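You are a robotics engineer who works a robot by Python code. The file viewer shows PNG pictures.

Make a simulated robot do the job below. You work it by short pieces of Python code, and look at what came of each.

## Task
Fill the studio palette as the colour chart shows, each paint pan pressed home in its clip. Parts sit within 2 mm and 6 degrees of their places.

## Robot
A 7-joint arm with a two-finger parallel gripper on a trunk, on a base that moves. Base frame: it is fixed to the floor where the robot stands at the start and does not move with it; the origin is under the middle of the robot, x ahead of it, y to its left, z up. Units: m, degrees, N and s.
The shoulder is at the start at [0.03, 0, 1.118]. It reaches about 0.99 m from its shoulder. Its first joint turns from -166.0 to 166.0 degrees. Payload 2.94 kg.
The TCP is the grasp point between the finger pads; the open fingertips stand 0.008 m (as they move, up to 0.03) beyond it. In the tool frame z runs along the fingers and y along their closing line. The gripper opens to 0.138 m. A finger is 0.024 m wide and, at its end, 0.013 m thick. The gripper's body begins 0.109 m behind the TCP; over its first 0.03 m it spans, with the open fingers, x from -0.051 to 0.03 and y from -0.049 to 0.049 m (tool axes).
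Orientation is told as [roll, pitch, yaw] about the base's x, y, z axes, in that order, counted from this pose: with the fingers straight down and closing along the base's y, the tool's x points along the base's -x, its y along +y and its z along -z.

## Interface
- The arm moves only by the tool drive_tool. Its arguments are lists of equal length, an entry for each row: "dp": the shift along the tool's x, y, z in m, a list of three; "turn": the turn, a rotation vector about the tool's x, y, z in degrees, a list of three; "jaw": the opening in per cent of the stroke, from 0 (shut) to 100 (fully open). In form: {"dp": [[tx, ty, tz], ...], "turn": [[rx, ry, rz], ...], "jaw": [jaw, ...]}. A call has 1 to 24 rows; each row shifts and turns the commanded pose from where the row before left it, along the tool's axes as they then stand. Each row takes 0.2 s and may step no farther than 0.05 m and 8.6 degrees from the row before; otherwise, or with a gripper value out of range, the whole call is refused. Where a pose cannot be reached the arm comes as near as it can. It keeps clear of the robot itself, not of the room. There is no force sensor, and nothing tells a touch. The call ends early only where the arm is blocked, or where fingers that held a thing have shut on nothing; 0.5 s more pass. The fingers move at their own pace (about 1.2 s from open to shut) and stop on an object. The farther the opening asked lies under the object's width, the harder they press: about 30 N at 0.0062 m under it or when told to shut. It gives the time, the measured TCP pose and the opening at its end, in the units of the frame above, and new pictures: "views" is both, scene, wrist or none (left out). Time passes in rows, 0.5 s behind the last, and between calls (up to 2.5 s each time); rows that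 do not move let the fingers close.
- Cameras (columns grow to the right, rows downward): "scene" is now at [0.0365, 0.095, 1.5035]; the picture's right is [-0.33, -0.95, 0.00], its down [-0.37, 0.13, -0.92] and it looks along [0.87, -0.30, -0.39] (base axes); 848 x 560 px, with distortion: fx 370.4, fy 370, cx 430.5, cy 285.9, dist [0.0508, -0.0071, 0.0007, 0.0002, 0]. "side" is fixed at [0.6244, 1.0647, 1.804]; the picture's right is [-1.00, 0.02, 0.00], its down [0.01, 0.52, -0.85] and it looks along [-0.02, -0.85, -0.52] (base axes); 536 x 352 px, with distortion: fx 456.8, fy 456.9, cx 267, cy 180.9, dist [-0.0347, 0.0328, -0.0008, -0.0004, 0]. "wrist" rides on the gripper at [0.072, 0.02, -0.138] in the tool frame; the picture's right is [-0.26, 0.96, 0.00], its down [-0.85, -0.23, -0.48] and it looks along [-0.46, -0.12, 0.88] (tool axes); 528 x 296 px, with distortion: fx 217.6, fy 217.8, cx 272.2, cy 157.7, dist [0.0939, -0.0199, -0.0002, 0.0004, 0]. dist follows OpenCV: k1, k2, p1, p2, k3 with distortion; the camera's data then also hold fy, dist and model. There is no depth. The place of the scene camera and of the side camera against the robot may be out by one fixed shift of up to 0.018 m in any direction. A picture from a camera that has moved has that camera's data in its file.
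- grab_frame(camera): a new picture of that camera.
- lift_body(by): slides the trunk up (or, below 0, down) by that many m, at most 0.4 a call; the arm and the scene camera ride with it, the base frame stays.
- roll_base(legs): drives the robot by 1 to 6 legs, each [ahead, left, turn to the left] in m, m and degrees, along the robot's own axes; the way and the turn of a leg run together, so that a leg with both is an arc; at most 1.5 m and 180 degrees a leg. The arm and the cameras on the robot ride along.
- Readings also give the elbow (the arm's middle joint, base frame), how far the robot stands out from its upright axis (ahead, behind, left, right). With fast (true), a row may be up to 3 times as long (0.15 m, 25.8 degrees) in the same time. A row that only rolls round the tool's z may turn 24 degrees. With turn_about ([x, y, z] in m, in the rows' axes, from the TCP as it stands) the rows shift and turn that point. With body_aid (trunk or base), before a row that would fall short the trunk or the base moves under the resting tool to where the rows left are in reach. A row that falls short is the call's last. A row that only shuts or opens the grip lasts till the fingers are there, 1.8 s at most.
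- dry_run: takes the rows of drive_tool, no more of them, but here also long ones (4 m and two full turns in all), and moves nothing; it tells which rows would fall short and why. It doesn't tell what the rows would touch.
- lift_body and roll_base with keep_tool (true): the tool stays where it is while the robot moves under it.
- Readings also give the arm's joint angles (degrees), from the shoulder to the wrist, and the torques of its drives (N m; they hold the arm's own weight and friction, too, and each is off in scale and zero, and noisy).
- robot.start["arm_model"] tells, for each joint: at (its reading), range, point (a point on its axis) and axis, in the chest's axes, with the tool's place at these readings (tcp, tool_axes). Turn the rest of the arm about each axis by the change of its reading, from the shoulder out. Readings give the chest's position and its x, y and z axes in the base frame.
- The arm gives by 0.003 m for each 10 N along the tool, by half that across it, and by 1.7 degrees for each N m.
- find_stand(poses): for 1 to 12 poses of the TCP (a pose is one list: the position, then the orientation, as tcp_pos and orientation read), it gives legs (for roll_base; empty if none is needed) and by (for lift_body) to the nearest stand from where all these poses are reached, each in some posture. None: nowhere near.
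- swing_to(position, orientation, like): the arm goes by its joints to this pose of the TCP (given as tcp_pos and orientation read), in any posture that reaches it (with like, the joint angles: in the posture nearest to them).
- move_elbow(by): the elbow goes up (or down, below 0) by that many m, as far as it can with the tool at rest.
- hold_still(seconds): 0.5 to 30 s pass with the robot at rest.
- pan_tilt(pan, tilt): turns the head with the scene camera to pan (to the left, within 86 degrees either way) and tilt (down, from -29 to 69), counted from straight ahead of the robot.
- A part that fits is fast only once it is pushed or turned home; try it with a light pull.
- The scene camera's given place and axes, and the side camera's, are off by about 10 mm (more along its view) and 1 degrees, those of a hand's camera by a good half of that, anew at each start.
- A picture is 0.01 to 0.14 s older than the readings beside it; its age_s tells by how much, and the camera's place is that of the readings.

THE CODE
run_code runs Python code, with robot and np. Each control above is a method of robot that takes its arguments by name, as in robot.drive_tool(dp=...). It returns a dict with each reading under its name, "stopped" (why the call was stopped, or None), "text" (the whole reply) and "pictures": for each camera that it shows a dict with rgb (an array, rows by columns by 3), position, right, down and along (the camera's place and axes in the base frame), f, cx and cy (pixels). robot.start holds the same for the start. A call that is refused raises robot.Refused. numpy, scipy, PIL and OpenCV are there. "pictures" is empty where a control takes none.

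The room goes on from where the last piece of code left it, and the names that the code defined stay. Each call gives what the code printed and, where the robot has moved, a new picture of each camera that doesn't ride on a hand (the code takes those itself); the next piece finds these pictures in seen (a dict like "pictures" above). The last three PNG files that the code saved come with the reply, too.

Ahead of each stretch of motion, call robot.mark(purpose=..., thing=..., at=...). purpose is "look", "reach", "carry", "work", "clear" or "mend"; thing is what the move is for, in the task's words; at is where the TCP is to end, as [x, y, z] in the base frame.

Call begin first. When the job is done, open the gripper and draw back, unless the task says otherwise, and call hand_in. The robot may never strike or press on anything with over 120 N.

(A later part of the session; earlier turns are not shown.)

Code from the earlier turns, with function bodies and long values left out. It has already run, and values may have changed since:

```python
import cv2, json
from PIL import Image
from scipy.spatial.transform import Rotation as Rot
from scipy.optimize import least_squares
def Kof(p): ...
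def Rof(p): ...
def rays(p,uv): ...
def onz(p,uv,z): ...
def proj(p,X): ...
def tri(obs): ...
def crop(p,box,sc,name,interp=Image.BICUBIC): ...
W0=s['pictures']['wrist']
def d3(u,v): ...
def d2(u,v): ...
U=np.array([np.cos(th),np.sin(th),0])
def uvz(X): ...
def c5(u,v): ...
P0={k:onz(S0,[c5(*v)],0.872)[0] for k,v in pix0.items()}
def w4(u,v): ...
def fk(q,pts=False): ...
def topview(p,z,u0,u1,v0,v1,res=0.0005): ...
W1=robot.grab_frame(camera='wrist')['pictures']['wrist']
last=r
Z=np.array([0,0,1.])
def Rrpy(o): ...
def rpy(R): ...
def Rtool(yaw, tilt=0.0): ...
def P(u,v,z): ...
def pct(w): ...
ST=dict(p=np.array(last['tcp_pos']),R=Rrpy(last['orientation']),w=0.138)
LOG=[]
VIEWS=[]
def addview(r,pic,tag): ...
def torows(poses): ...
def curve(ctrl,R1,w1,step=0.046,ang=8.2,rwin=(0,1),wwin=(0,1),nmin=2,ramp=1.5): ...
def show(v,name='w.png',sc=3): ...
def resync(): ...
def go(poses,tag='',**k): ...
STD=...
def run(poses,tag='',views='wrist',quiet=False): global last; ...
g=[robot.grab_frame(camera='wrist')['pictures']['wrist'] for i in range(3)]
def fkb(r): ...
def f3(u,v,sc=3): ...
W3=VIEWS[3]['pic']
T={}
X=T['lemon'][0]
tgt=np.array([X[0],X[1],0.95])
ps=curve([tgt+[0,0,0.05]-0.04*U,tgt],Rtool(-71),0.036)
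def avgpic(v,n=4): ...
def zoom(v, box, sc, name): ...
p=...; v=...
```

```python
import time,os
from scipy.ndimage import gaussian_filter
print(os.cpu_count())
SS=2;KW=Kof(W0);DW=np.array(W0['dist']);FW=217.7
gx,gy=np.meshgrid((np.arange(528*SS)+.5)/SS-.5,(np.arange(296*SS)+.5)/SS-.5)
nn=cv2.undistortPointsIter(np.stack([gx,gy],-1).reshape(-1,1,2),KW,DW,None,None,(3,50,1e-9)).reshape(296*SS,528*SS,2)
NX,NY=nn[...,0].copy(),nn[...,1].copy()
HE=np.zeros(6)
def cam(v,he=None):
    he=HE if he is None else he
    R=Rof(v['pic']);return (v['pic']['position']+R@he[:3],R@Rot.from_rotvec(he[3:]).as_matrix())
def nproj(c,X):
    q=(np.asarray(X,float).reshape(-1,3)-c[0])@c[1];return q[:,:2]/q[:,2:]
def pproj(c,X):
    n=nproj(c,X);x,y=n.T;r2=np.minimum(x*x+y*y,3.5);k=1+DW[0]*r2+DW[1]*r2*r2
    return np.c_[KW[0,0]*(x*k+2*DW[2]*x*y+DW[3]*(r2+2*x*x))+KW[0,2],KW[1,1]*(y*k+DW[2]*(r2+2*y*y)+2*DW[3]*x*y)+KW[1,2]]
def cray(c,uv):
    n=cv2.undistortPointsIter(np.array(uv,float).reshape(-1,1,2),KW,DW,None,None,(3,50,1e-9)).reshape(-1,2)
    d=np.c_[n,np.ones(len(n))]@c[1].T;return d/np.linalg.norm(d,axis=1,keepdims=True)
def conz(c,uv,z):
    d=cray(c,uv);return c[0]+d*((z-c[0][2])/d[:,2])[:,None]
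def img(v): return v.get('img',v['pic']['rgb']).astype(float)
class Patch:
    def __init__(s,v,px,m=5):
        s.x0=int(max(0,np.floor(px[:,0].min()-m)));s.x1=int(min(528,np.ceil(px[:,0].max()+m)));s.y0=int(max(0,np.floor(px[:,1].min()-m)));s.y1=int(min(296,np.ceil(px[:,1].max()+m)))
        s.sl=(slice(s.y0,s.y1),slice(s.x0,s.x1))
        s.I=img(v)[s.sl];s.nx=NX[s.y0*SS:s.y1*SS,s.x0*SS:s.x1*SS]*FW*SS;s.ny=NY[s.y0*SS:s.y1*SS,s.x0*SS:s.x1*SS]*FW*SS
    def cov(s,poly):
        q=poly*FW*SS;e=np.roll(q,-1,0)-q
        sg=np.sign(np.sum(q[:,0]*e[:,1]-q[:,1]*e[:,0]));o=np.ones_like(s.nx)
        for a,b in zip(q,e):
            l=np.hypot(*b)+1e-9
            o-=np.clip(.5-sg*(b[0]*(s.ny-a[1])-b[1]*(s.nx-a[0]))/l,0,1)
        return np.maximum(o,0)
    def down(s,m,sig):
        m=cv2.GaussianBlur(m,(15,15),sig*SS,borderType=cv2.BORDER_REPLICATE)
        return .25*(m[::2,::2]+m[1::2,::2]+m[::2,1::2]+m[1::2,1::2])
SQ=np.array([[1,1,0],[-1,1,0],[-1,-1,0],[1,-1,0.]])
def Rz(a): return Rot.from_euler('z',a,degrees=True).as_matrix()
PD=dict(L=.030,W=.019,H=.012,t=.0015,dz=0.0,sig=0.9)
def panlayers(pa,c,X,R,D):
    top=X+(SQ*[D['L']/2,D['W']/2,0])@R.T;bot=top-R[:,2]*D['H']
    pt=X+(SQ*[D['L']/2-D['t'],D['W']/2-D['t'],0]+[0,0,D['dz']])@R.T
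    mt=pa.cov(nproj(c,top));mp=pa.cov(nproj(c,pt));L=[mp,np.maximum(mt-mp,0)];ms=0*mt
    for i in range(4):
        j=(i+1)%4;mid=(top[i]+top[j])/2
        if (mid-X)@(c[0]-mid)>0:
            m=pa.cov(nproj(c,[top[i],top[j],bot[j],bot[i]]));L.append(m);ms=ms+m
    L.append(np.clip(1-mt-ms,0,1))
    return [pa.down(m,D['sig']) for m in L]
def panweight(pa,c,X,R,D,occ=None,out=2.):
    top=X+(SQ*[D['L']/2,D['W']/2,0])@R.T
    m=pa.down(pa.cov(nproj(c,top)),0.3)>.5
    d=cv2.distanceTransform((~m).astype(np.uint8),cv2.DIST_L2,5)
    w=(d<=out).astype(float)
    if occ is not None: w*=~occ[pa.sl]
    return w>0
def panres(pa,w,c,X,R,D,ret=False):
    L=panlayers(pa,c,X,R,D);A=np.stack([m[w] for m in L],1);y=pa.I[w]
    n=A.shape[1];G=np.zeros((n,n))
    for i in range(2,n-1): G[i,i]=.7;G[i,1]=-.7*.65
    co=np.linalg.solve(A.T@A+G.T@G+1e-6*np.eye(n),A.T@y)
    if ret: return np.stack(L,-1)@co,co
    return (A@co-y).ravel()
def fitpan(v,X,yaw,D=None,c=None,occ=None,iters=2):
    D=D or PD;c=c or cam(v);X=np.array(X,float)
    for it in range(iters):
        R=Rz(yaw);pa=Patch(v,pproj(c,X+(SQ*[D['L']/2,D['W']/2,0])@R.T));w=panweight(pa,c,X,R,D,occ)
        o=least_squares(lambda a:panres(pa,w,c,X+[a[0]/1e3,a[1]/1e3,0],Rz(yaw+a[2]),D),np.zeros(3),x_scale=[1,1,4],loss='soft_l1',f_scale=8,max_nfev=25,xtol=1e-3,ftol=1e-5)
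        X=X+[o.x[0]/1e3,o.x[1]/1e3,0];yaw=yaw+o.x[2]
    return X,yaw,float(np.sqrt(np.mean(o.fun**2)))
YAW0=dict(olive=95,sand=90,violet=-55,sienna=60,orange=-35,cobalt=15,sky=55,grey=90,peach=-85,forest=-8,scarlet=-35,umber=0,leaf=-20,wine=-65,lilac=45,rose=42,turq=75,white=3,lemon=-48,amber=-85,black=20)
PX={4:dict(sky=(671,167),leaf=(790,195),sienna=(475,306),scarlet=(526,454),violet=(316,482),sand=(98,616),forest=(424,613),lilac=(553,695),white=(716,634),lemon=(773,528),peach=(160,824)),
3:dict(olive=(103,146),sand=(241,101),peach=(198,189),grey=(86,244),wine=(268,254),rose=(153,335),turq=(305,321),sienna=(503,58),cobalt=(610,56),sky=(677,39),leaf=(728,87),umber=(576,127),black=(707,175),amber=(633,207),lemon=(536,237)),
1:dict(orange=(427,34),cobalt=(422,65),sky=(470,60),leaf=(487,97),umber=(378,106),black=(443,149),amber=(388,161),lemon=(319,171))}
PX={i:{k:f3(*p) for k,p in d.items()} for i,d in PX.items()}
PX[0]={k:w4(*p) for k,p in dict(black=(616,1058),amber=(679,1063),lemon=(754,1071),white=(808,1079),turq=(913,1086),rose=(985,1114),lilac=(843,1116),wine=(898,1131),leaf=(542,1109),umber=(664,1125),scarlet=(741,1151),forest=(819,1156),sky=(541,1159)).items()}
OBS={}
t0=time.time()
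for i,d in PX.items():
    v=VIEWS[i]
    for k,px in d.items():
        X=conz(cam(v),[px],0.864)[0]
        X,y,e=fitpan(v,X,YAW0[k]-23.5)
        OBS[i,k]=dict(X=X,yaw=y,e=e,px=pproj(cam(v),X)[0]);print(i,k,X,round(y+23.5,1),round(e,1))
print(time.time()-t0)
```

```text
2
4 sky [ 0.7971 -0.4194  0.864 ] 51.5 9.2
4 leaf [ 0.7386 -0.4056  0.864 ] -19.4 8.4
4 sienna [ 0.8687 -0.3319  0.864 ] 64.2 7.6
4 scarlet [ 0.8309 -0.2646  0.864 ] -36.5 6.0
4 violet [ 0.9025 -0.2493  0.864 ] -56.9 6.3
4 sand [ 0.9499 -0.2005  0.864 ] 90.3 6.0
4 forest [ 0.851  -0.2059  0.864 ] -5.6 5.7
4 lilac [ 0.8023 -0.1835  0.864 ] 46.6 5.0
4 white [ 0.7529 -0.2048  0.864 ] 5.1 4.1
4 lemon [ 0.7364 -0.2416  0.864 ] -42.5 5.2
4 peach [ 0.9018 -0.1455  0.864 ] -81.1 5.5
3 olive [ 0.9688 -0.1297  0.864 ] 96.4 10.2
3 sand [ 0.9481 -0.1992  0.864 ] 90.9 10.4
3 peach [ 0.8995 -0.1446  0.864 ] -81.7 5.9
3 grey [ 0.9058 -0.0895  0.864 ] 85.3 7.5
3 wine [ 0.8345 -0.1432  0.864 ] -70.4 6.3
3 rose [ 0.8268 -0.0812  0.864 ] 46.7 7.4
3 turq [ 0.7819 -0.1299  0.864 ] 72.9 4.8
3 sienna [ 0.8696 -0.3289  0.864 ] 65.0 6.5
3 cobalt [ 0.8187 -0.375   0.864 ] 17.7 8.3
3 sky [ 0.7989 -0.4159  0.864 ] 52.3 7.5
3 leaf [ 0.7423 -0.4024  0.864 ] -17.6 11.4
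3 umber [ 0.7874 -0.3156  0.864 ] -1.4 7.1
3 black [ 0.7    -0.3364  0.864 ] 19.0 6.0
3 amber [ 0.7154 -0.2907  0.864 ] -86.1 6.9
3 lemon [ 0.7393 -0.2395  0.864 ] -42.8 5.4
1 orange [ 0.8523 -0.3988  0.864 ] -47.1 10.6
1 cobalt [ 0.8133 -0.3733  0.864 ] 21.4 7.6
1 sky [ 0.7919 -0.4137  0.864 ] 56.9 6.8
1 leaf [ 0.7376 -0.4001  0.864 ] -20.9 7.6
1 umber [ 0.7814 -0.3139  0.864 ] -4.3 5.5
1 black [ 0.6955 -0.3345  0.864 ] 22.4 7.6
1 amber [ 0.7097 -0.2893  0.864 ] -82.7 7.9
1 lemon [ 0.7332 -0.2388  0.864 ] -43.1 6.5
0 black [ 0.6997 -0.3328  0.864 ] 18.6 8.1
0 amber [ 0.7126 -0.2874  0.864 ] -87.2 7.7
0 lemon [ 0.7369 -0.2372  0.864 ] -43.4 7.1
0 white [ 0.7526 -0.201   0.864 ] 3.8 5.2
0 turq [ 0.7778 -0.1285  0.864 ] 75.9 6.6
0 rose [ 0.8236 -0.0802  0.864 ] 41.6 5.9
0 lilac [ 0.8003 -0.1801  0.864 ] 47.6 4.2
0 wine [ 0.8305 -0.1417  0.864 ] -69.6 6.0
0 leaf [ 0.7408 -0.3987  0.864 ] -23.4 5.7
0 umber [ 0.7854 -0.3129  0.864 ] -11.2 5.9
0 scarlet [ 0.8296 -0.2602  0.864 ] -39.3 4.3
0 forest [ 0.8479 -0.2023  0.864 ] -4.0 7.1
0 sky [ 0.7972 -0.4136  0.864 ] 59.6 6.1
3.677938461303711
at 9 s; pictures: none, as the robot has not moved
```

```python
CD=dict(Li=.031,Wi=.020,te=.0015,tr=.0015,he=.007,hr=.002,We=.023,sig=0.9)
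BX=np.array([[a,b,c] for a in(-.5,.5) for b in(-.5,.5) for c in (0,1.)])
def hull(q):
    i=cv2.convexHull((q*1000).astype(np.float32),returnPoints=False).ravel();return q[i]
def clipboxes(X,R,D):
    o=[]
    for sg in(1,-1):
        o.append(X+(BX*[D['te'],D['We'],D['he']]+[sg*(D['Li']+D['te'])/2,0,0])@R.T)
    for sg in(1,-1):
        o.append(X+(BX*[D['Li'],D['tr'],D['hr']]+[0,sg*(D['Wi']+D['tr'])/2,0])@R.T)
    return o
def clipres(pa,w,c,X,R,D,ret=False):
    m=np.clip(sum(pa.cov(hull(nproj(c,b))) for b in clipboxes(X,R,D)),0,1)
    m=pa.down(m,D['sig']);b=cv2.GaussianBlur(m,(0,0),pa.ao)
    yy,xx=np.mgrid[:m.shape[0],:m.shape[1]];g=1-m
    L=np.stack([m,g,g*xx/30,g*yy/30,g*b],-1);A=L[w];y=pa.I.mean(-1)[w]
    co=np.linalg.solve(A.T@A+1e-6*np.eye(5),A.T@y)
    if ret: return L@co
    return A@co-y
def clippatch(v,c,X,R,D,occ=None):
    B=clipboxes(X,R,D);pa=Patch(v,pproj(c,np.vstack(B)));pa.ao=max(1.5,0.003*FW/np.linalg.norm(X-c[0]))
    m=pa.down(np.clip(sum(pa.cov(hull(nproj(c,b))) for b in B),0,1),0.3)>.15
    w=cv2.distanceTransform((~m).astype(np.uint8),cv2.DIST_L2,5)<=2.5
    pa.full=w.sum()
    if occ is not None: w&=~occ[pa.sl]
    return pa,w
def fitclip(v,X,yaw,D=None,c=None,occ=None,iters=2):
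    D=D or CD;c=c or cam(v);X=np.array(X,float);R=Rz(yaw)
    for it in range(iters):
        pa,w=clippatch(v,c,X,R,D,occ)
        o=least_squares(lambda a:clipres(pa,w,c,X+[a[0]/1e3,a[1]/1e3,0],R,D),np.zeros(2),loss='soft_l1',f_scale=8,max_nfev=25,xtol=1e-3,ftol=1e-5)
        X=X+[o.x[0]/1e3,o.x[1]/1e3,0]
    return X,float(np.sqrt(np.mean(o.fun**2)))
# clip (row,col): row 0 by the mixing wells, col 0 at the robot's left
CP={3:{(0,0):f3(518,688),(0,6):f3(991,453),(1,0):f3(554,820),(2,6):f3(1138,650),(2,3):f3(894,793),(1,3):f3(827,663)},
    0:{(2,6):w4(654,691),(0,6):w4(618,815),(0,0):w4(965,859),(2,2):w4(902,722),(1,3):w4(813,777)},
    1:{(0,6):f3(520,331),(2,6):f3(533,436),(2,0):f3(180,518),(1,0):f3(189,456),(0,5):f3(471,342)},
    4:{(0,6):f3(1508,454),(0,5):f3(1507,543),(0,4):f3(1508,647)}}
PAL=dict(c=np.array([0.48,-0.17,0.858]),yaw=-23.5,pr=0.048,pc=0.037)
def clipX(r,c,G=None):
    G=G or PAL;return G['c']+Rz(G['yaw'])@np.array([(1-r)*G['pr'],(3-c)*G['pc'],0])
USE={3:[(r,c) for r in range(3) for c in range(7) if (r,c) not in[(2,0),(2,1),(2,2),(0,6),(1,0)]],
     0:[(r,c) for r in range(3) for c in range(7) if (r,c) not in[(2,0),(2,1)]],
     1:[(0,6),(0,5),(1,6),(1,5),(2,6),(2,0),(2,1),(1,0)],4:[(0,6),(0,5),(0,4)]}
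COBS={}
for i,d in CP.items():
    v=VIEWS[i];c=cam(v);ks=list(d);Xs=conz(c,[d[k] for k in ks],0.858)
    G=dict(PAL)
    def f(a):
        G.update(c=np.array([a[0],a[1],.858]),yaw=a[2],pr=a[3],pc=a[4]);return np.r_[(np.array([clipX(*k,G) for k in ks])-Xs).ravel(),.01*(a[3]-.048)]
    o=least_squares(f,[.48,-.17,-23.5,.048,.037]);f(o.x);print(i,o.x)
    es=[]
    for k in USE[i]:
        X,e=fitclip(v,clipX(*k,G),G['yaw']);COBS[i,k]=dict(X=X,e=e,px=pproj(c,X)[0],yaw=G['yaw']);es.append(round(e,1))
    print(es)
def refit_dims():
    # pan dims
    items=[(i,k) for (i,k) in OBS if i in(4,) and k not in('white',)]
    pp=[]
    for i,k in items:
        v=VIEWS[i];c=cam(v);o=OBS[i,k];R=Rz(o['yaw']);pa=Patch(v,pproj(c,o['X']+(SQ*[.015,.0095,0])@R.T),m=14);pp.append((pa,panweight(pa,c,o['X'],R,PD),c,o['X'],R))
    def f(a):
        D=dict(PD,L=a[0]/1e3,W=a[1]/1e3,t=a[2]/1e3,dz=a[3]/1e3,sig=a[4]);return np.concatenate([panres(*p,D) for p in pp])
    o=least_squares(f,[30,19,1.5,0,.9],loss='soft_l1',f_scale=8,max_nfev=15);print('pan',o.x,np.sqrt(np.mean(o.fun**2)))
    cp=[]
    for (i,k),ob in COBS.items():
        if i==4 or (i==3 and (k[0]+k[1])%2==0):
            v=VIEWS[i];c=cam(v);R=Rz(ob['yaw']);pa,w=clippatch(v,c,ob['X'],R,CD);cp.append((pa,w,c,ob['X'],R,i))
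    keys=['Li','Wi','te','tr','he','hr','We']
    def g(a):
        D=dict(CD,**{k:x/1e3 for k,x in zip(keys,a)});D['sig']=o.x[4]
        return np.concatenate([clipres(p[0],p[1],p[2],p[3]+(np.r_[a[7:9],0] if p[5]==4 else np.r_[0,0,a[9]])/1e3,p[4],D) for p in cp])
    o2=least_squares(g,[CD[k]*1e3 for k in keys]+[0,0,0],loss='soft_l1',f_scale=8,max_nfev=15);print('clip',keys,o2.x,np.sqrt(np.mean(o2.fun**2)))
    return o.x,o2.x
a,b=refit_dims()
```

```text
3 [  0.4813  -0.1679 -23.8192   0.0478   0.0377]
[6.1, 5.9, 5.6, 4.7, 4.7, 7.6, 8.0, 6.3, 6.6, 6.7, 8.2, 9.3, 8.7, 9.2, 9.6, 10.2]
0 [  0.4834  -0.1647 -23.4936   0.0468   0.0369]
[8.8, 7.1, 7.2, 7.4, 7.6, 8.4, 9.9, 7.9, 7.0, 7.1, 6.8, 6.2, 8.2, 8.9, 5.0, 5.1, 5.0, 5.7, 5.1]
1 [  0.4818  -0.1668 -23.3455   0.0477   0.0371]
[9.0, 7.8, 9.3, 10.1, 6.0, 8.5, 7.8, 8.5]
4 [  0.4721  -0.1688 -23.281    0.048    0.0378]
[14.6, 16.2, 16.4]
pan [30.3765 19.244   1.3553  0.2108  0.9539] 5.668061815939489
clip ['Li', 'Wi', 'te', 'tr', 'he', 'hr', 'We'] [31.4018 20.5954  1.6153  1.2108  5.6842  1.6639 22.1732 -0.5345  0.0636 -0.0016] 9.984253977656834
at 9 s; pictures: none, as the robot has not moved
```

```python
PD.update(t=.00135,dz=.0002,sig=.95);CD.update(Li=.0312,Wi=.0204,te=.0015,tr=.0012,he=.0057,hr=.0017,We=.022,sig=.95)
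NAMES=list(YAW0);PAN={k:dict(X=np.mean([o['X'] for (i,n),o in OBS.items() if n==k],0),yaw=YAW0[k]-23.5) for k in NAMES}
ZP=0.864;DV={}
def camv(i,he=None,dv=None):
    c=cam(VIEWS[i],he);d=DV.get(i,np.zeros(6)) if dv is None else dv
    return (c[0]+d[:3],Rot.from_rotvec(d[3:]).as_matrix()@c[1])
def BA(sp=0.0004,sr=0.05,verbose=True):
    global HE,ZP
    vs=sorted({i for i,_ in OBS}|{i for i,_ in COBS});nv=len(vs)
    x0=np.r_[HE,ZP,PAL['c'],np.radians(PAL['yaw']),PAL['pr'],PAL['pc'],np.concatenate([PAN[k]['X'][:2] for k in NAMES]),np.concatenate([DV.get(i,np.zeros(6)) for i in vs])]
    dat=[]
    for i in vs:
        a=[(NAMES.index(k),o['px']) for (j,k),o in OBS.items() if j==i];b=[(k,o['px']) for (j,k),o in COBS.items() if j==i]
        dat.append((np.array([q[0] for q in a],int),np.array([q[0] for q in b],float).reshape(-1,2),np.array([q[1] for q in a+b]),VIEWS[i]['pic']['position'],Rof(VIEWS[i]['pic'])))
    def f(x,parts=False):
        pans=np.c_[x[13:55].reshape(-1,2),np.full(21,x[6])];Rp=Rz(np.degrees(x[10]));dv=x[55:].reshape(-1,6);out=[]
        Rh=Rot.from_rotvec(x[3:6]).as_matrix();Rd=Rot.from_rotvec(dv[:,3:]).as_matrix()
        for n,(ia,kc,px,p0,R_) in enumerate(dat):
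            X=np.vstack([pans[ia],x[7:10]+np.c_[(1-kc[:,0])*x[11],(3-kc[:,1])*x[12],0*kc[:,0]]@Rp.T])
            out.append((pproj((p0+R_@x[:3]+dv[n,:3],Rd[n]@R_@Rh),X)-px).ravel())
        if parts: return out
        return np.r_[np.concatenate(out)/0.15,x[:3]/.005,x[3:6]/np.radians(.6),(dv/np.r_[[sp]*3,[np.radians(sr)]*3]).ravel()]
    o=least_squares(f,x0,x_scale=1e-3,loss='soft_l1',f_scale=2,max_nfev=30);x=o.x
    sd=np.sqrt(np.diag(np.linalg.pinv(o.jac.T@o.jac)))
    HE=x[:6].copy();ZP=x[6];PAL.update(c=x[7:10].copy(),yaw=np.degrees(x[10]),pr=x[11],pc=x[12])
    for n,k in enumerate(NAMES): PAN[k]['X']=np.r_[x[13+2*n:15+2*n],ZP]
    for n,i in enumerate(vs): DV[i]=x[55+6*n:61+6*n].copy()
    if verbose:
        print('HE',HE[:3]*1e3,np.degrees(HE[3:]),'sd',sd[:3]*1e3,np.degrees(sd[3:6]));print('ZP',ZP,sd[6],'PAL',PAL,sd[7:13]*1e3)
        for i,e in zip(vs,f(x,True)): print(i,VIEWS[i]['tag'],len(e)//2,'rms',round(np.sqrt(np.mean(e**2)),2),(DV[i][:3]*1e3).round(2),np.degrees(DV[i][3:]).round(2))
def refit():
    for (i,k),o in OBS.items():
        c=camv(i);X,y,e=fitpan(VIEWS[i],conz(c,[o['px']],ZP)[0],o['yaw'],c=c,iters=1,occ=VIEWS[i].get('occ'));o.update(X=X,yaw=y,e=e,px=pproj(c,X)[0])
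    for (i,k),o in COBS.items():
        c=camv(i);X,e=fitclip(VIEWS[i],conz(c,[o['px']],PAL['c'][2])[0],PAL['yaw'],c=c,iters=1,occ=VIEWS[i].get('occ'));o.update(X=X,e=e,px=pproj(c,X)[0],yaw=PAL['yaw'])
BA(verbose=False);refit();BA();a,b=refit_dims()
TC=np.array([.072,.02,-.1385]);RC=Rot.from_matrix([v['R'].T@Rof(v['pic']) for v in VIEWS]).mean().as_matrix()
def camtool(): return (TC+RC@HE[:3],RC@Rot.from_rotvec(HE[3:]).as_matrix())
def zpx(box,sc,u,v): return (527-(box[0]//3+(u+.5)/sc-.5),295-(box[1]//3+(v+.5)/sc-.5))
bx=(570,300,960,690);ct=camtool();print('cam in tool',ct[0])
for nm,px in [('L near',(455,672)),('R near',(885,565)),('R far',(800,350)),('L outer',(300,695)),('R outer',(1028,515))]:
    print(nm,conz(ct,[zpx(bx,10,*px)],0.030)*1e3,conz(ct,[zpx(bx,10,*px)],0.027)*1e3)
for nm,px in [('L near',f3(482,523)),('R near',f3(1032,386)),('R far',f3(995,316)),('L far',f3(476,433))]:
    print('open',nm,conz(ct,[px],0.008)*1e3)
```

```text
HE [-0.9298 -5.7489 -2.779 ] [-0.285   0.2874  0.3927] sd [1.4491 3.0119 4.8418] [0.0632 0.0799 0.1374]
ZP 0.8667587876197024 0.005528059223067442 PAL {'c': array([ 0.4801, -0.1624,  0.8592]), 'yaw': np.float64(-23.902178298960486), 'pr': np.float64(0.04694495676362733), 'pc': np.float64(0.037168906753437564)} [1.5294 1.346  5.5196 2.7505 0.1114 0.0786]
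0 start 32 rms 0.08 [-0.09 -0.29 -0.21] [-0.01 -0.04  0.06]
1 stand 16 rms 0.08 [0.02 0.16 0.08] [ 0.01 -0.03  0.05]
3 over palette 31 rms 0.1 [0.23 0.22 0.24] [ 0.04 -0.02 -0.04]
4 pre lemon 14 rms 0.11 [-0.15 -0.09 -0.11] [ 0.03  0.1  -0.09]
pan [30.9048 19.8115  1.9319  1.0101  0.9078] 8.06706487509819
clip ['Li', 'Wi', 'te', 'tr', 'he', 'hr', 'We'] [31.0749 20.6979  1.6253  0.997   5.0995  1.7054 21.9632  0.5426 -0.5652  1.0476] 11.29125449775062
cam in tool [ 0.0784  0.0208 -0.1382]
L near [[11.5287 20.4601 30.    ]] [[12.7213 20.4657 27.    ]]
R near [[ 11.9715 -16.4413  30.    ]] [[ 13.1562 -15.7776  27.    ]]
R far [[ -9.7142 -15.7441  30.    ]] [[ -8.1427 -15.0927  27.    ]]
L outer [[10.0294 33.0178 30.    ]] [[11.2487 32.7995 27.    ]]
R outer [[ 10.8257 -29.5447  30.    ]] [[ 12.0308 -28.6472  27.    ]]
open L near [[11.2631 71.1885  8.    ]]
open R near [[ 11.9615 -67.2973   8.    ]]
open R far [[-11.0385 -67.7865   8.    ]]
open L far [[-12.8458  71.1373   8.    ]]
at 9 s; pictures: none, as the robot has not moved
```

```python
FT=[(f3(482,523),(.0117,.0692,.008)),(f3(1032,386),(.0117,-.0692,.008)),(f3(995,316),(-.0117,-.0692,.008)),(f3(476,433),(-.0117,.0692,.008)),
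    (zpx(bx,10,455,672),(.0117,.0183,.030)),(zpx(bx,10,885,565),(.0117,-.0183,.030))]
FTp=np.array([a for a,b in FT]);FTX=np.array([b for a,b in FT])
def BA(sp=0.0004,sr=0.06,verbose=True):
    global HE,ZP
    vs=sorted({i for i,_ in OBS}|{i for i,_ in COBS});nv=len(vs)
    x0=np.r_[HE,ZP,PAL['c'],np.radians(PAL['yaw']),PAL['pr'],PAL['pc'],np.concatenate([PAN[k]['X'][:2] for k in NAMES]),np.concatenate([DV.get(i,np.zeros(6)) for i in vs])]
    dat=[]
    for i in vs:
        a=[(NAMES.index(k),o['px']) for (j,k),o in OBS.items() if j==i];b=[(k,o['px']) for (j,k),o in COBS.items() if j==i]
        dat.append((np.array([q[0] for q in a],int),np.array([q[0] for q in b],float).reshape(-1,2),np.array([q[1] for q in a+b]),VIEWS[i]['pic']['position'],Rof(VIEWS[i]['pic'])))
    def f(x,parts=False):
        pans=np.c_[x[13:55].reshape(-1,2),np.full(21,x[6])];Rp=Rz(np.degrees(x[10]));dv=x[55:].reshape(-1,6);out=[]
        Rh=Rot.from_rotvec(x[3:6]).as_matrix();Rd=Rot.from_rotvec(dv[:,3:]).as_matrix()
        for n,(ia,kc,px,p0,R_) in enumerate(dat):
            X=np.vstack([pans[ia],x[7:10]+np.c_[(1-kc[:,0])*x[11],(3-kc[:,1])*x[12],0*kc[:,0]]@Rp.T])
            out.append((pproj((p0+R_@x[:3]+dv[n,:3],Rd[n]@R_@Rh),X)-px).ravel())
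        if parts: return out
        ft=(pproj((TC+RC@x[:3],RC@Rh),FTX)-FTp).ravel()
        return np.r_[np.concatenate(out)/0.12,ft/.5,x[:3]/.005,x[3:6]/np.radians(.6),(dv/np.r_[[sp]*3,[np.radians(sr)]*3]).ravel()]
    o=least_squares(f,x0,x_scale=1e-3,loss='soft_l1',f_scale=2,max_nfev=30);x=o.x
    sd=np.sqrt(np.diag(np.linalg.pinv(o.jac.T@o.jac)))
    HE=x[:6].copy();ZP=x[6];PAL.update(c=x[7:10].copy(),yaw=float(np.degrees(x[10])),pr=float(x[11]),pc=float(x[12]))
    for n,k in enumerate(NAMES): PAN[k]['X']=np.r_[x[13+2*n:15+2*n],ZP]
    for n,i in enumerate(vs): DV[i]=x[55+6*n:61+6*n].copy()
    if verbose:
        print('HE',HE[:3]*1e3,np.degrees(HE[3:]),'sd',sd[:3]*1e3,np.degrees(sd[3:6]));print('ZP',ZP,sd[6],'PAL',PAL,sd[7:13]*1e3)
        for i,e in zip(vs,f(x,True)): print(i,VIEWS[i]['tag'],len(e)//2,'rms',round(np.sqrt(np.mean(e**2)),2),(DV[i][:3]*1e3).round(2),np.degrees(DV[i][3:]).round(2))
def refit_dims(pv=(4,),cvw=(3,4)):
    pp=[]
    for (i,k),o in OBS.items():
        if i in pv and k!='white':
            v=VIEWS[i];c=camv(i);R=Rz(o['yaw']);X=conz(c,[o['px']],ZP)[0];pa=Patch(v,pproj(c,X+(SQ*[.015,.0095,0])@R.T),m=7);pp.append((pa,panweight(pa,c,X,R,PD,v.get('occ')),c,X,R))
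    def f(a):
        D=dict(PD,L=a[0]/1e3,W=a[1]/1e3,t=a[2]/1e3,dz=a[3]/1e3,sig=a[4]);return np.concatenate([panres(*p,D) for p in pp])
    o=least_squares(f,[30,19,1.5,0,.9],loss='soft_l1',f_scale=8,max_nfev=15);print('pan',o.x,np.sqrt(np.mean(o.fun**2)))
    cp=[]
    for (i,k),ob in COBS.items():
        if i in cvw:
            v=VIEWS[i];c=camv(i);R=Rz(PAL['yaw']);X=conz(c,[ob['px']],PAL['c'][2])[0];pa,w=clippatch(v,c,X,R,CD,v.get('occ'));cp.append((pa,w,c,X,R,i))
    keys=['Li','Wi','te','tr','he','hr','We']
    def g(a):
        D=dict(CD,**{k:x/1e3 for k,x in zip(keys,a)});D['sig']=o.x[4]
        return np.concatenate([clipres(p[0],p[1],p[2],p[3]+np.r_[0,0,a[7]]/1e3,p[4],D) for p in cp])
    o2=least_squares(g,[CD[k]*1e3 for k in keys]+[0],loss='soft_l1',f_scale=8,max_nfev=15);print('clip',keys,o2.x,np.sqrt(np.mean(o2.fun**2)))
BA(verbose=False);refit();BA();refit_dims()
ct=camtool();print('cam in tool',ct[0])
for z in(.024,.026,.028): print('w85',conz(ct,[f3(612,520),f3(922,442)],z).ravel()*1e3)
# pan height from corner edges (top corner, bottom corner)
bc=(0,420,510,888);c=camv(4)
for nm,tp,bt in [('sand1',(437,437),(500,452)),('sand2',(200,682),(288,690)),('peach',(617,962),(672,962)),('violet',(945,52),(982,90)),('violet2',(897,265),(938,287)),('forest',(1283,510),(1298,527))]:
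    A=conz(c,[zpx(bc,8,*tp)],ZP)[0];hs=np.linspace(.005,.02,151);e=np.linalg.norm(pproj(c,A-hs[:,None]*Z)-zpx(bc,8,*bt),axis=1);print(nm,hs[e.argmin()],e.min())
def overlay(v,c,polys,box,sc,name):
    im=img(v)[::-1,::-1];x0,y0,x1,y1=[b//3 for b in box]
    I=np.array(Image.fromarray(np.clip(im,0,255).astype(np.uint8)[y0:y1,x0:x1]).resize(((x1-x0)*sc,(y1-y0)*sc),Image.BICUBIC))
    for X,col in polys:
        q=(np.array([527,295])-pproj(c,X)-[x0,y0]+.5)*sc-.5
        cv2.polylines(I,[np.round(q*16).astype(np.int32)],True,col,1,cv2.LINE_AA,4)
    if name: Image.fromarray(I).save(name)
    return I
def clippolys(k,col=(255,0,0)):
    o=[]
    for b in clipboxes(clipX(*k),Rz(PAL['yaw']),CD): o+=[(b[[1,3,7,5]],col),(b[[0,2,6,4]],(0,255,0))]
    return o
overlay(VIEWS[4],c,sum([clippolys((0,j)) for j in(3,5)],[]),(1380,390,1584,810),10,'b.png');
```

```text
HE [-2.8561 -5.3447 -2.2609] [-0.252   0.3431  0.2446] sd [0.2507 0.2561 0.4429] [0.0612 0.0532 0.0655]
ZP 0.8670035070348348 0.0006227859174417283 PAL {'c': array([ 0.4786, -0.1636,  0.8596]), 'yaw': -23.766489512333855, 'pr': 0.04680827045985399, 'pc': 0.03709178164699959} [0.4041 0.3585 0.559  1.2251 0.0657 0.0403]
0 start 32 rms 0.08 [-0.27 -0.36 -0.32] [ 0.02 -0.04  0.06]
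1 stand 16 rms 0.08 [ 0.34  0.01 -0.01] [ 0.02 -0.05  0.05]
3 over palette 31 rms 0.09 [-0.08  0.53  0.4 ] [ 0.05 -0.02 -0.05]
4 pre lemon 14 rms 0.1 [ 0.02 -0.12 -0.06] [ 0.04  0.14 -0.12]
pan [30.1919 19.1589  1.4027  0.3153  0.952 ] 5.563815800100877
clip ['Li', 'Wi', 'te', 'tr', 'he', 'hr', 'We'] [30.8352 20.1766  1.7308  1.3892  5.1731  1.2734 22.3335  0.2349] 8.696128746221145
cam in tool [ 0.0783  0.0188 -0.1379]
w85 [ 12.4991  43.065   24.      12.9612 -42.3239  24.    ]
w85 [ 11.6862  43.3651  26.      12.154  -43.0782  26.    ]
w85 [ 10.8732  43.6652  28.      11.3468 -43.8326  28.    ]
sand1 0.0095 0.40288569833480664
sand2 0.011099999999999999 0.3926331741331523
peach 0.0084 0.18830021790906226
violet 0.010499999999999999 0.9504879530030103
violet2 0.0093 0.09424622766747842
forest 0.0060999999999999995 0.974710106792339
at 9 s; pictures: b.png
```

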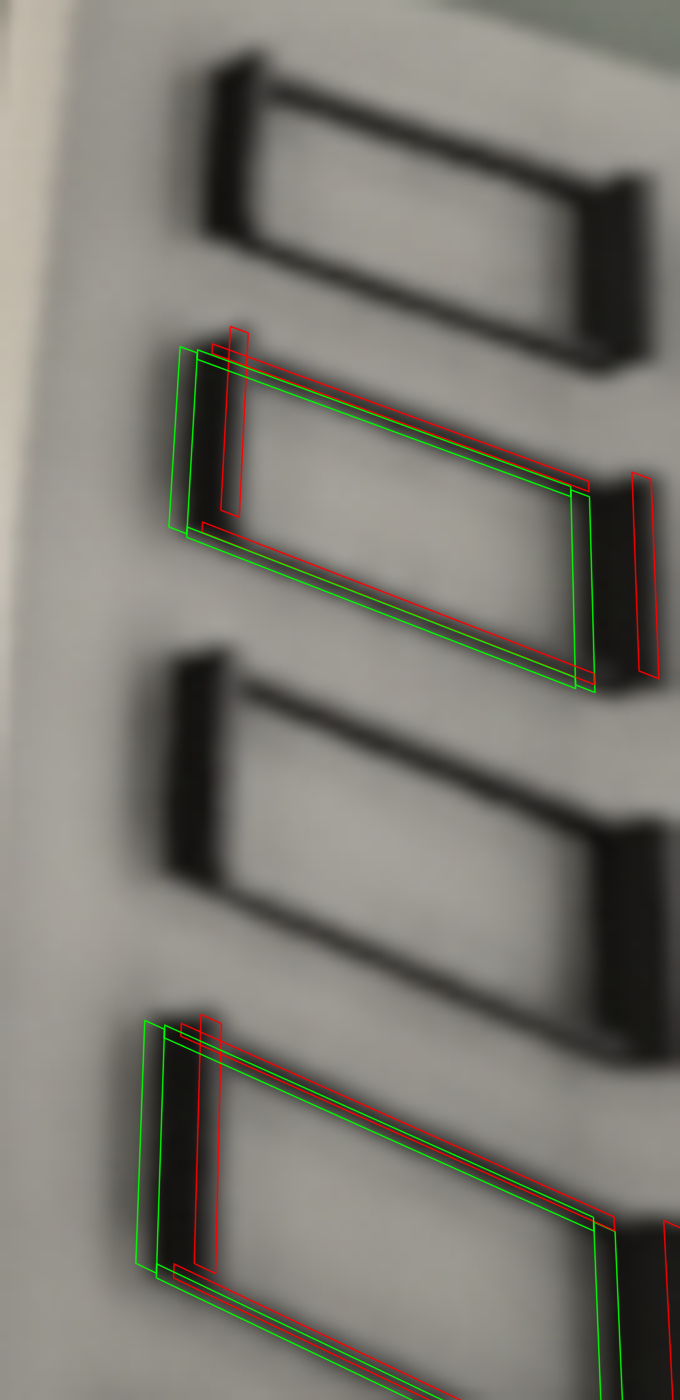

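```python
PD.update(H=.010,t=.00135,dz=.0003);CD.update(Li=.0309,Wi=.0201,te=.0016,tr=.0013,he=.0053,hr=.0014,We=.0222)
def wrap(a,p=180.): return (a+p/2)%p-p/2
def upd_yaw():
    for k in NAMES:
        ob=[(o['yaw'],1/np.linalg.norm(o['X']-camv(i)[0])**4) for (i,n),o in OBS.items() if n==k]
        y0=ob[0][0];PAN[k]['yaw']=y0+np.average([wrap(a-y0) for a,b in ob],weights=[b for a,b in ob])
refit();BA();upd_yaw()
TR=np.array([conz(camv(4),[f3(580,88)],ZP)[0],conz(camv(4),[f3(1018,238)],ZP)[0],conz(camv(3),[f3(840,185)],ZP)[0],conz(camv(3),[f3(0,490)],ZP)[0],conz(camv(3),[f3(0,143)],ZP)[0]]);print(uvz(TR))
def rectpts(X,R,a,b,n=12):
    c=X+(SQ*[a,b,0])@R.T;t=np.linspace(0,1,n)[:,None]
    return np.vstack([c[i]*(1-t)+c[(i+1)%4]*t for i in range(4)])
DONE=[]
def room(k,yaw,w,skip=()):
    R=Rz(yaw);X=PAN[k]['X'];F=np.vstack([rectpts(X+sg*(w/2+.007)*R[:,1],R,.012,.007) for sg in(1,-1)]);best=(9,None)
    for n in NAMES:
        if n==k or n in DONE or n in skip: continue
        Q=rectpts(PAN[n]['X'],Rz(PAN[n]['yaw']),.015,.0095);d=np.linalg.norm(F[:,None,:2]-Q[None,:,:2],axis=-1).min();best=min(best,(d,n))
    return round(best[0]*1e3,1),best[1],(uvz(F)[:,:2].min(0).round(3),uvz(F)[:,:2].max(0).round(3))
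SH=np.array(last['chest position'])+np.array(last['chest axes']).T@[.03,0,0]
def wdist(p,R): return np.linalg.norm(p-.272*R[:,2]-SH)
for k in NAMES:
    X=PAN[k]['X'];rad=np.degrees(np.arctan2(*(X-SH)[[1,0]]));out=[]
    for off in(0,90):
        y=rad+wrap(PAN[k]['yaw']+off-rad);need=None
        for t in range(0,50):
            R=Rtool(y,t)
            if wdist(X-.006*Z-.03*R[:,2],R)<0.708: need=t;break
        out.append((round(y+23.5),need))
    print(k,uvz(X)[0,:2],'side',out[0],'end',out[1],room(k,PAN[k]['yaw'],.029))
```

```text
HE [-2.8709 -5.427  -2.2725] [-0.2786  0.3487  0.2366] sd [0.2508 0.2555 0.4428] [0.0612 0.0532 0.0652]
ZP 0.8671952598347599 0.0006225170223750167 PAL {'c': array([ 0.4786, -0.1636,  0.86  ]), 'yaw': -23.75180141364522, 'pr': 0.046827472921429025, 'pc': 0.037076044630392865} [0.4098 0.3543 0.5619 1.2178 0.0661 0.0405]
0 start 32 rms 0.07 [-0.28 -0.35 -0.35] [ 0.02 -0.04  0.06]
1 stand 16 rms 0.08 [ 0.36  0.03 -0.02] [ 0.02 -0.05  0.05]
3 over palette 31 rms 0.08 [-0.14  0.45  0.44] [ 0.06 -0.02 -0.05]
4 pre lemon 14 rms 0.12 [ 0.07 -0.1  -0.05] [ 0.03  0.16 -0.12]
[[ 0.9618 -0.0885  0.8672]
 [ 0.7305 -0.0924  0.8672]
 [ 0.7267 -0.0924  0.8672]
 [ 0.7262  0.315   0.8672]
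 [ 0.9595  0.3157  0.8672]]
olive [0.9369 0.269 ] side (98, None) end (8, 23) (np.float64(25.4), 'peach', (array([0.907, 0.253]), array([0.967, 0.285])))
sand [0.9448 0.1968] side (91, None) end (1, 23) (np.float64(25.9), 'peach', (array([0.916, 0.184]), array([0.973, 0.209])))
violet [0.9207 0.1343] side (-57, 48) end (33, 19) (np.float64(21.9), 'sand', (array([0.89 , 0.109]), array([0.951, 0.16 ])))
sienna [0.9225 0.0463] side (64, None) end (-26, 18) (np.float64(28.4), 'orange', (array([0.892, 0.023]), array([0.953, 0.07 ])))
orange [ 0.9422 -0.0229] side (-49, 31) end (41, 40) (np.float64(10.4), 'cobalt', (array([ 0.913, -0.051]), array([0.971, 0.005])))
cobalt [ 0.8939 -0.0158] side (17, 14) end (-73, 42) (np.float64(0.6), 'sky', (array([ 0.874, -0.047]), array([0.914, 0.015])))
sky [ 0.892  -0.0612] side (51, 41) end (-39, 15) (np.float64(7.0), 'cobalt', (array([ 0.862, -0.088]), array([ 0.922, -0.034])))
grey [0.8622 0.2809] side (85, None) end (-5, 10) (np.float64(22.4), 'peach', (array([0.833, 0.267]), array([0.892, 0.295])))
peach [0.8794 0.228 ] side (99, None) end (9, 11) (np.float64(25.4), 'olive', (array([0.849, 0.212]), array([0.909, 0.244])))
forest [0.8569 0.1534] side (-6, 5) end (84, None) (np.float64(15.9), 'scarlet', (array([0.842, 0.124]), array([0.872, 0.183])))
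scarlet [0.8617 0.0924] side (-37, 6) end (53, 8) (np.float64(20.1), 'forest', (array([0.835, 0.062]), array([0.888, 0.122])))
umber [0.8412 0.0262] side (-2, 2) end (-92, None) (np.float64(25.6), 'scarlet', (array([ 0.828, -0.003]), array([0.854, 0.055])))
leaf [ 0.8336 -0.0709] side (-20, 3) end (70, None) (np.float64(25.9), 'sky', (array([ 0.813, -0.102]), array([ 0.855, -0.04 ])))
wine [0.8171 0.2023] side (-71, 0) end (19, 0) (np.float64(9.4), 'turq', (array([0.786, 0.182]), array([0.848, 0.223])))
lilac [0.8039 0.1547] side (46, 0) end (-44, 0) (np.float64(8.4), 'forest', (array([0.775, 0.126]), array([0.833, 0.183])))
rose [0.7862 0.2569] side (46, 0) end (-44, 0) (np.float64(15.9), 'wine', (array([0.757, 0.229]), array([0.815, 0.285])))
turq [0.7633 0.1937] side (72, 0) end (-18, 0) (np.float64(14.1), 'wine', (array([0.732, 0.174]), array([0.794, 0.214])))
white [0.7676 0.1163] side (5, 0) end (-85, 0) (np.float64(0.4), 'lemon', (array([0.753, 0.087]), array([0.782, 0.146])))
lemon [0.7672 0.0765] side (-43, 0) end (47, 0) (np.float64(2.0), 'white', (array([0.739, 0.047]), array([0.795, 0.106])))
amber [0.7653 0.0205] side (-86, 0) end (4, 0) (np.float64(22.8), 'black', (array([0.736, 0.007]), array([0.795, 0.034])))
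black [ 0.7691 -0.0272] side (19, 0) end (-71, 0) (np.float64(2.2), 'amber', (array([ 0.749, -0.058]), array([0.79 , 0.004])))
at 9 s; pictures: none, as the robot has not moved
```

```python
def est(v):
    R=Rof(v['pic'])@RC.T;return v['pic']['position']-R@TC,R
def anchor(v=None):
    v=v or VIEWS[-1];ST['p'],ST['R']=est(v)
def dev(v):
    p,R=est(v);return ((p-v['cp'])*1e3).round(2),Rot.from_matrix(R@v['cR'].T).as_rotvec(degrees=True).round(2)
def tipz(w): return .030-(w/2-.018)**2/.14
v=VIEWS[4]
X,y,e=fitpan(v,PAN['lemon']['X'],PAN['lemon']['yaw']);print(X,y,e,PAN['lemon'])
anchor()
g=(X+PAN['lemon']['X'])/2+Z*(tipz(.019)-.0065)
robot.mark(purpose='reach',thing='lemon paint pan',at=list(g))
ps=curve([g+.04*Z,g+.02*Z,g],Rtool(y),.027,step=.016,rwin=(0,.5),wwin=(0,.05),ramp=2)
v=go(ps,'at lemon');print(dev(v));avgpic(v,2)
X2,y2,e=fitpan(v,X,y);p,R=est(v);print(R.T@(X2-p),e)
top=X+(SQ*[.015,.0095,0])@Rz(y).T
overlay(v,cam(v),[(top,(255,0,0))],(600,270,930,600),10,'a.png');show(v)
```

```text
[ 0.7348 -0.2358  0.8672] -66.15092151642222 5.435420910733731 {'X': array([ 0.7341, -0.2357,  0.8672]), 'yaw': np.float64(-66.28836596499383)}
[at lemon] t=10.4 n=6 tcp=[0.7335, -0.2363, 0.8879] err_mm=[-1.  -0.6 -2.3] err_deg=[ 0.1  0.  -0.2] w=0.0267 tq=[0.01, -21.7, -1.21, -6.46, -0.08, -0.17, 0.0]  
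(array([-1.51, -0.65, -1.22]), array([ 0.03, -0.01, -0.21]))
[-0.0017  0.0018  0.0218] 14.450712129699525
at 10 s; pictures: scene, side, a.png, w.png
```

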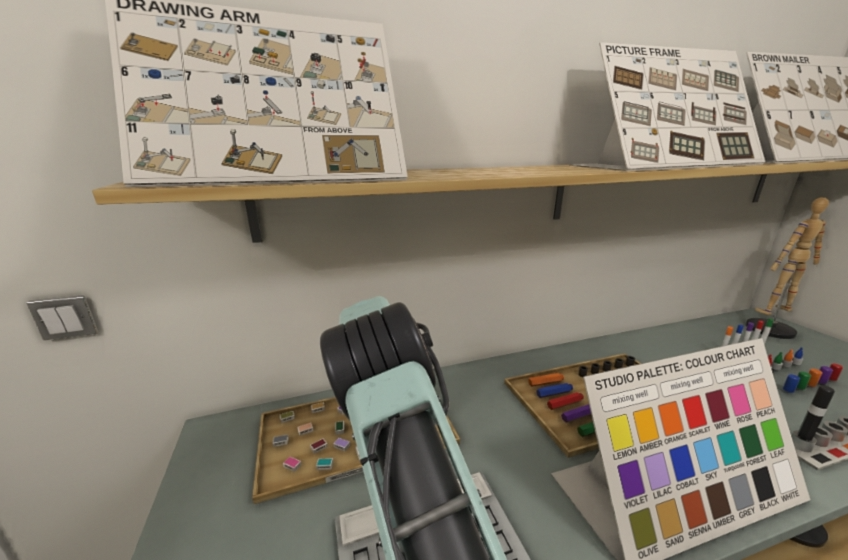

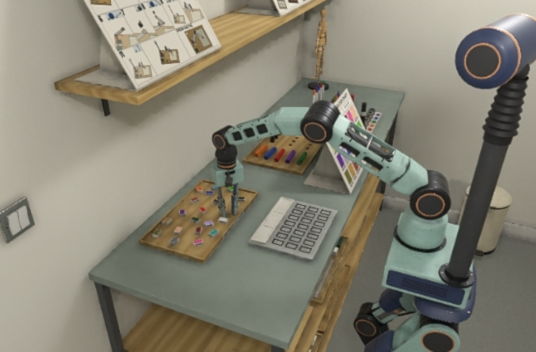

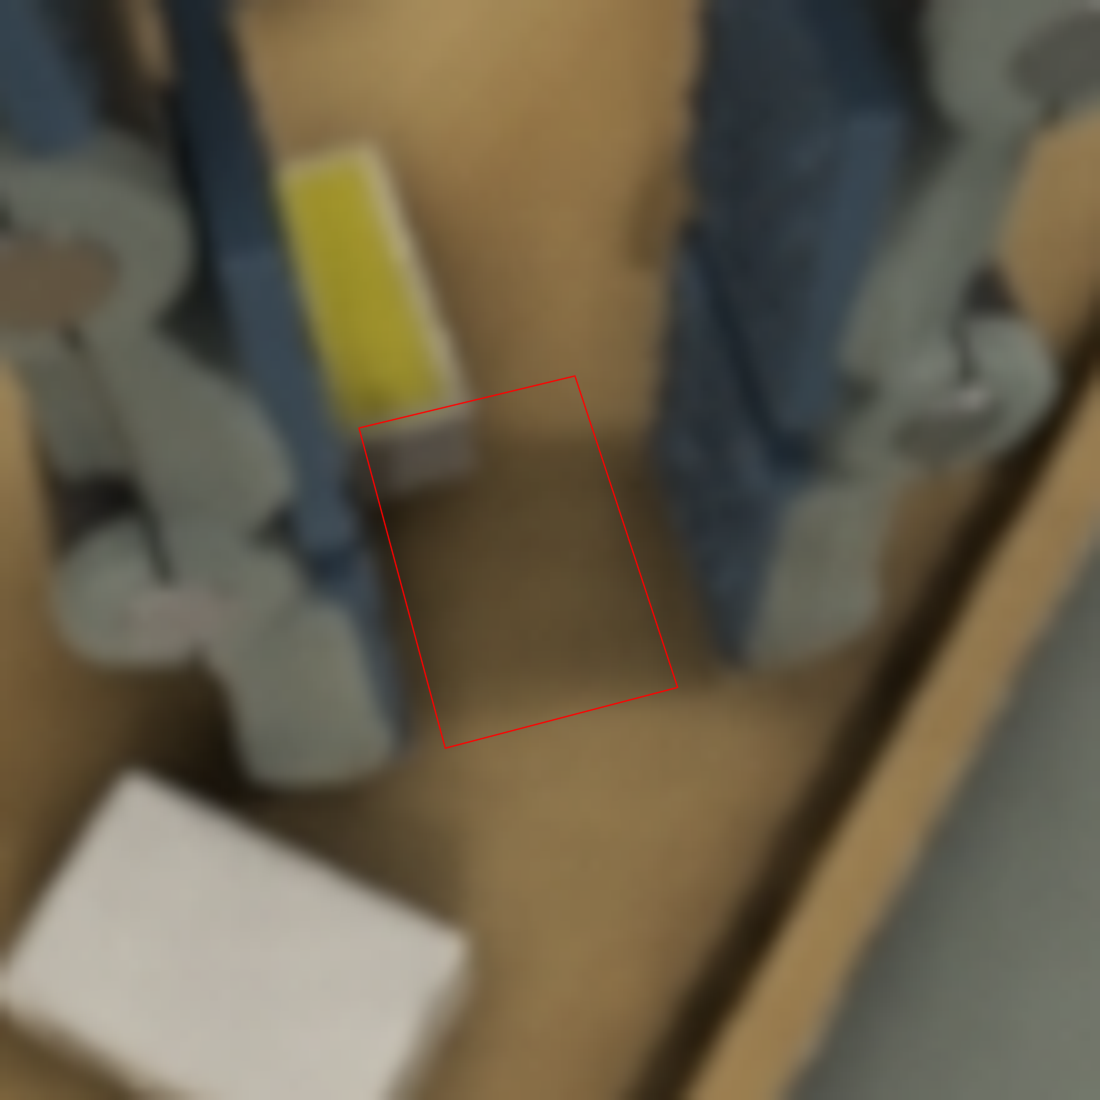

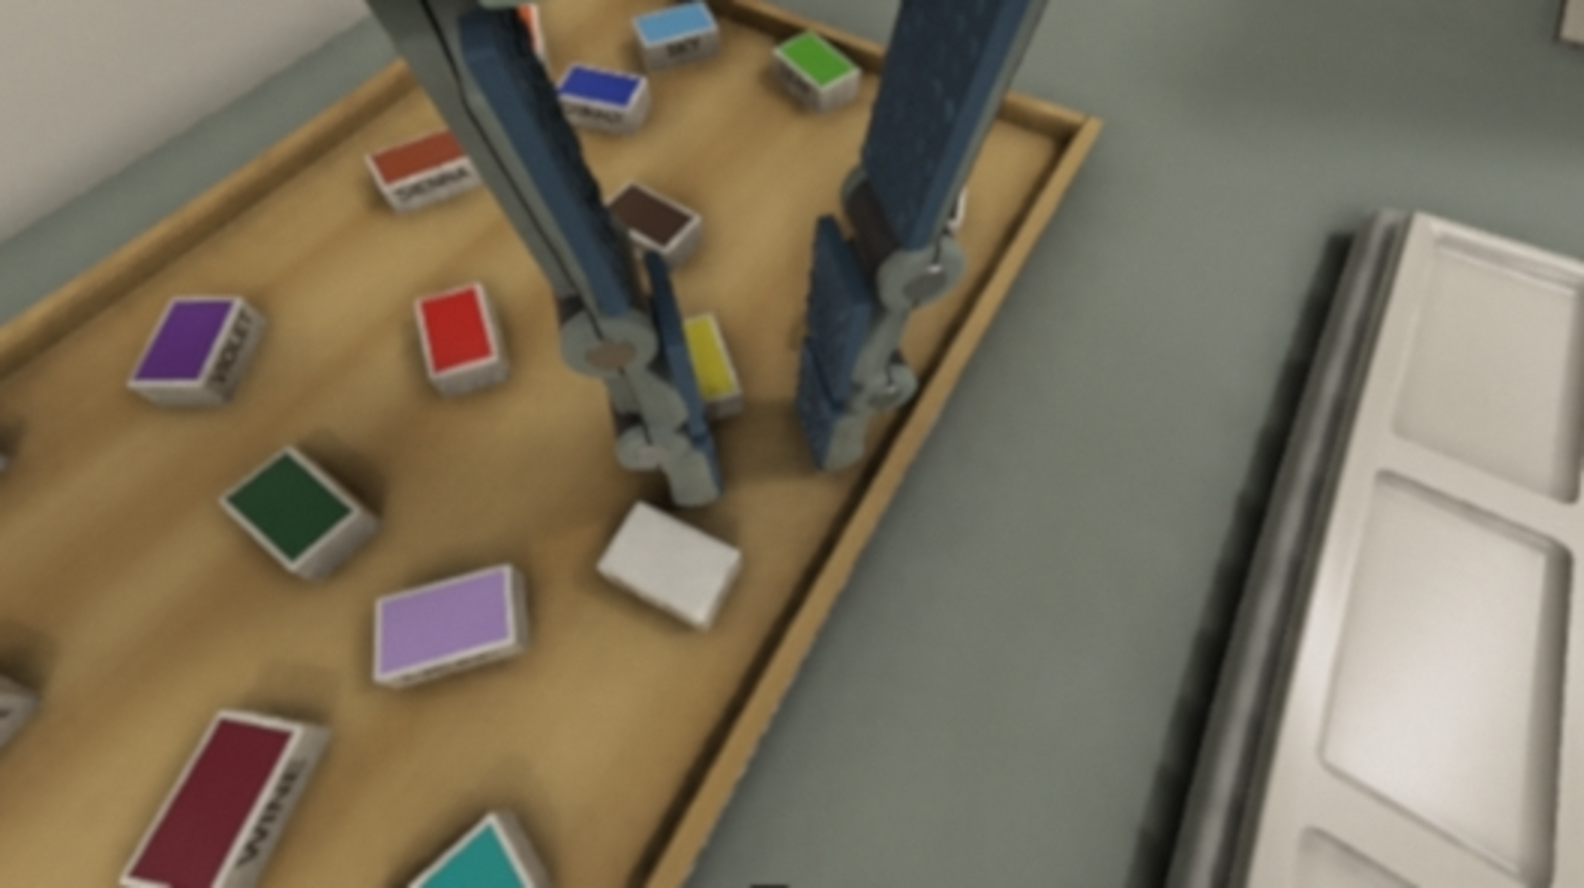

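```python
from functools import lru_cache
def fingerhulls(w):
    tz=tipz(w);o=[]
    for sg in(1,-1):
        def sec(xh,y0,y1,z): return [[a*xh,sg*y,z] for a in(1,-1) for y in(y0,y1)]
        h=w/2
        o.append(sec(.012,h,h+.013,tz)+sec(.013,h,h+.016,tz-.022))
        o.append(sec(.014,h+.006,h+.022,tz-.014)+sec(.015,h+.006,h+.024,tz-.026))
        o.append(sec(.0135,h,h+.02,tz-.022)+sec(.0135,h,h+.022,tz-.056))
        o.append(sec(.016,h+.008,h+.029,tz-.047)+sec(.016,h+.006,h+.029,tz-.066))
        o.append(sec(.014,h+.006,h+.028,tz-.06)+sec(.016,.021,.046,-.11))
    return [np.array(x) for x in o]
def fmask(w,d=2):
    m=np.zeros((296,528),np.uint8);ct=camtool()
    for h in fingerhulls(w): cv2.fillConvexPoly(m,cv2.convexHull(np.round(pproj(ct,h)*16).astype(np.int32)),1,8,4)
    if d: m=cv2.dilate(m,cv2.getStructuringElement(cv2.MORPH_ELLIPSE,(2*d+1,2*d+1)))
    return m>0
v=VIEWS[5];v['occ']=fmask(v['w'])
im=img(v).copy();e=v['occ']&~fmask(v['w'],1);im[e]=(255,0,0);crop(im[::-1,::-1],(100,0,400,220),5,'a.png')
def visible(v,c,X,R,a,b,frac=1.0,m=4):
    pts=rectpts(X,R,a,b,6)
    if (((pts-c[0])@c[1])[:,2]<0.03).any() or (np.abs(nproj(c,pts))>[1.35,.85]).any(): return False
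    q=np.round(pproj(c,pts)).astype(int)
    if (q<m).any() or (q>[527-m,295-m]).any(): return False
    return (~v['occ'][q[:,1],q[:,0]]).mean()>=frac
def observe_pans(i,skip=(),maxd=0.42,pr=True):
    v=VIEWS[i];v.setdefault('occ',fmask(v['w']));c=camv(i);out={}
    for k in NAMES:
        if k in DONE or k in skip: continue
        X=PAN[k]['X']
        if np.linalg.norm(X-c[0])>maxd or not visible(v,c,X,Rz(PAN[k]['yaw']),.016,.0105): continue
        X2,y,e=fitpan(v,X,PAN[k]['yaw'],c=c,occ=v['occ']);out[k]=dict(X=X2,yaw=y,e=e,px=pproj(c,X2)[0])
        if pr: print(k,((X2-X)*1e3)[:2].round(1),round(y-PAN[k]['yaw'],1),round(e,1))
        if e<12 and np.linalg.norm(X2-X)<.004: OBS[i,k]=out[k]
    return out
observe_pans(5,skip=['lemon'])
for key in [q for q in OBS if q[1]=='lemon']: del OBS[key]
c=camv(5);bz=(600,270,930,600)
A,B=conz(c,[zpx(bz,10,372,140),zpx(bz,10,476,403)],ZP);yl=np.degrees(np.arctan2(*(A-B)[[1,0]]));Xl=(A+B)/2+Rz(yl)[:,1]*.0095;print(np.linalg.norm(A-B),yl,Xl)
Xl,yl,e=fitpan(v,Xl,yl,c=c,occ=v['occ']);print(Xl,yl,e);PAN['lemon']=dict(X=Xl,yaw=yl);OBS[5,'lemon']=dict(X=Xl,yaw=yl,e=e,px=pproj(c,Xl)[0])
BA();refit();upd_yaw();print(PAN['lemon'],room('lemon',PAN['lemon']['yaw'],.03))
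```

```text
violet [-0.2  0.6] -0.7 6.6
forest [-0.3  0.5] 0.1 3.9
lilac [-0.4  0.4] 0.5 5.8
0.029543744820727483 -61.98531342294309 [ 0.7554 -0.258   0.8672]
[ 0.7561 -0.2582  0.8672] -64.6521482720112 8.626916964040163
HE [-2.8773 -5.3961 -2.2694] [-0.2687  0.3499  0.2373] sd [0.2476 0.2598 0.4426] [0.0624 0.0514 0.0619]
ZP 0.8670701621590958 0.0006152111577017149 PAL {'c': array([ 0.4786, -0.1636,  0.8599]), 'yaw': -23.74091097155699, 'pr': 0.04683269761091678, 'pc': 0.037082711760576766} [0.3611 0.3298 0.5413 1.1409 0.0629 0.0389]
0 start 31 rms 0.07 [-0.27 -0.39 -0.33] [ 0.02 -0.04  0.07]
1 stand 15 rms 0.08 [ 0.36  0.04 -0.01] [ 0.01 -0.05  0.05]
3 over palette 30 rms 0.08 [-0.14  0.51  0.42] [ 0.06 -0.02 -0.03]
4 pre lemon 13 rms 0.12 [-0.09  0.03 -0.1 ] [ 0.04  0.15 -0.1 ]
5 at lemon 4 rms 0.02 [ 0.16 -0.15  0.03] [-0.   -0.   -0.04]
{'X': array([ 0.7563, -0.2585,  0.8671]), 'yaw': np.float64(-64.684696645768)} (np.float64(7.3), 'amber', (array([0.769, 0.035]), array([0.825, 0.094])))
at 10 s; pictures: a.png
```

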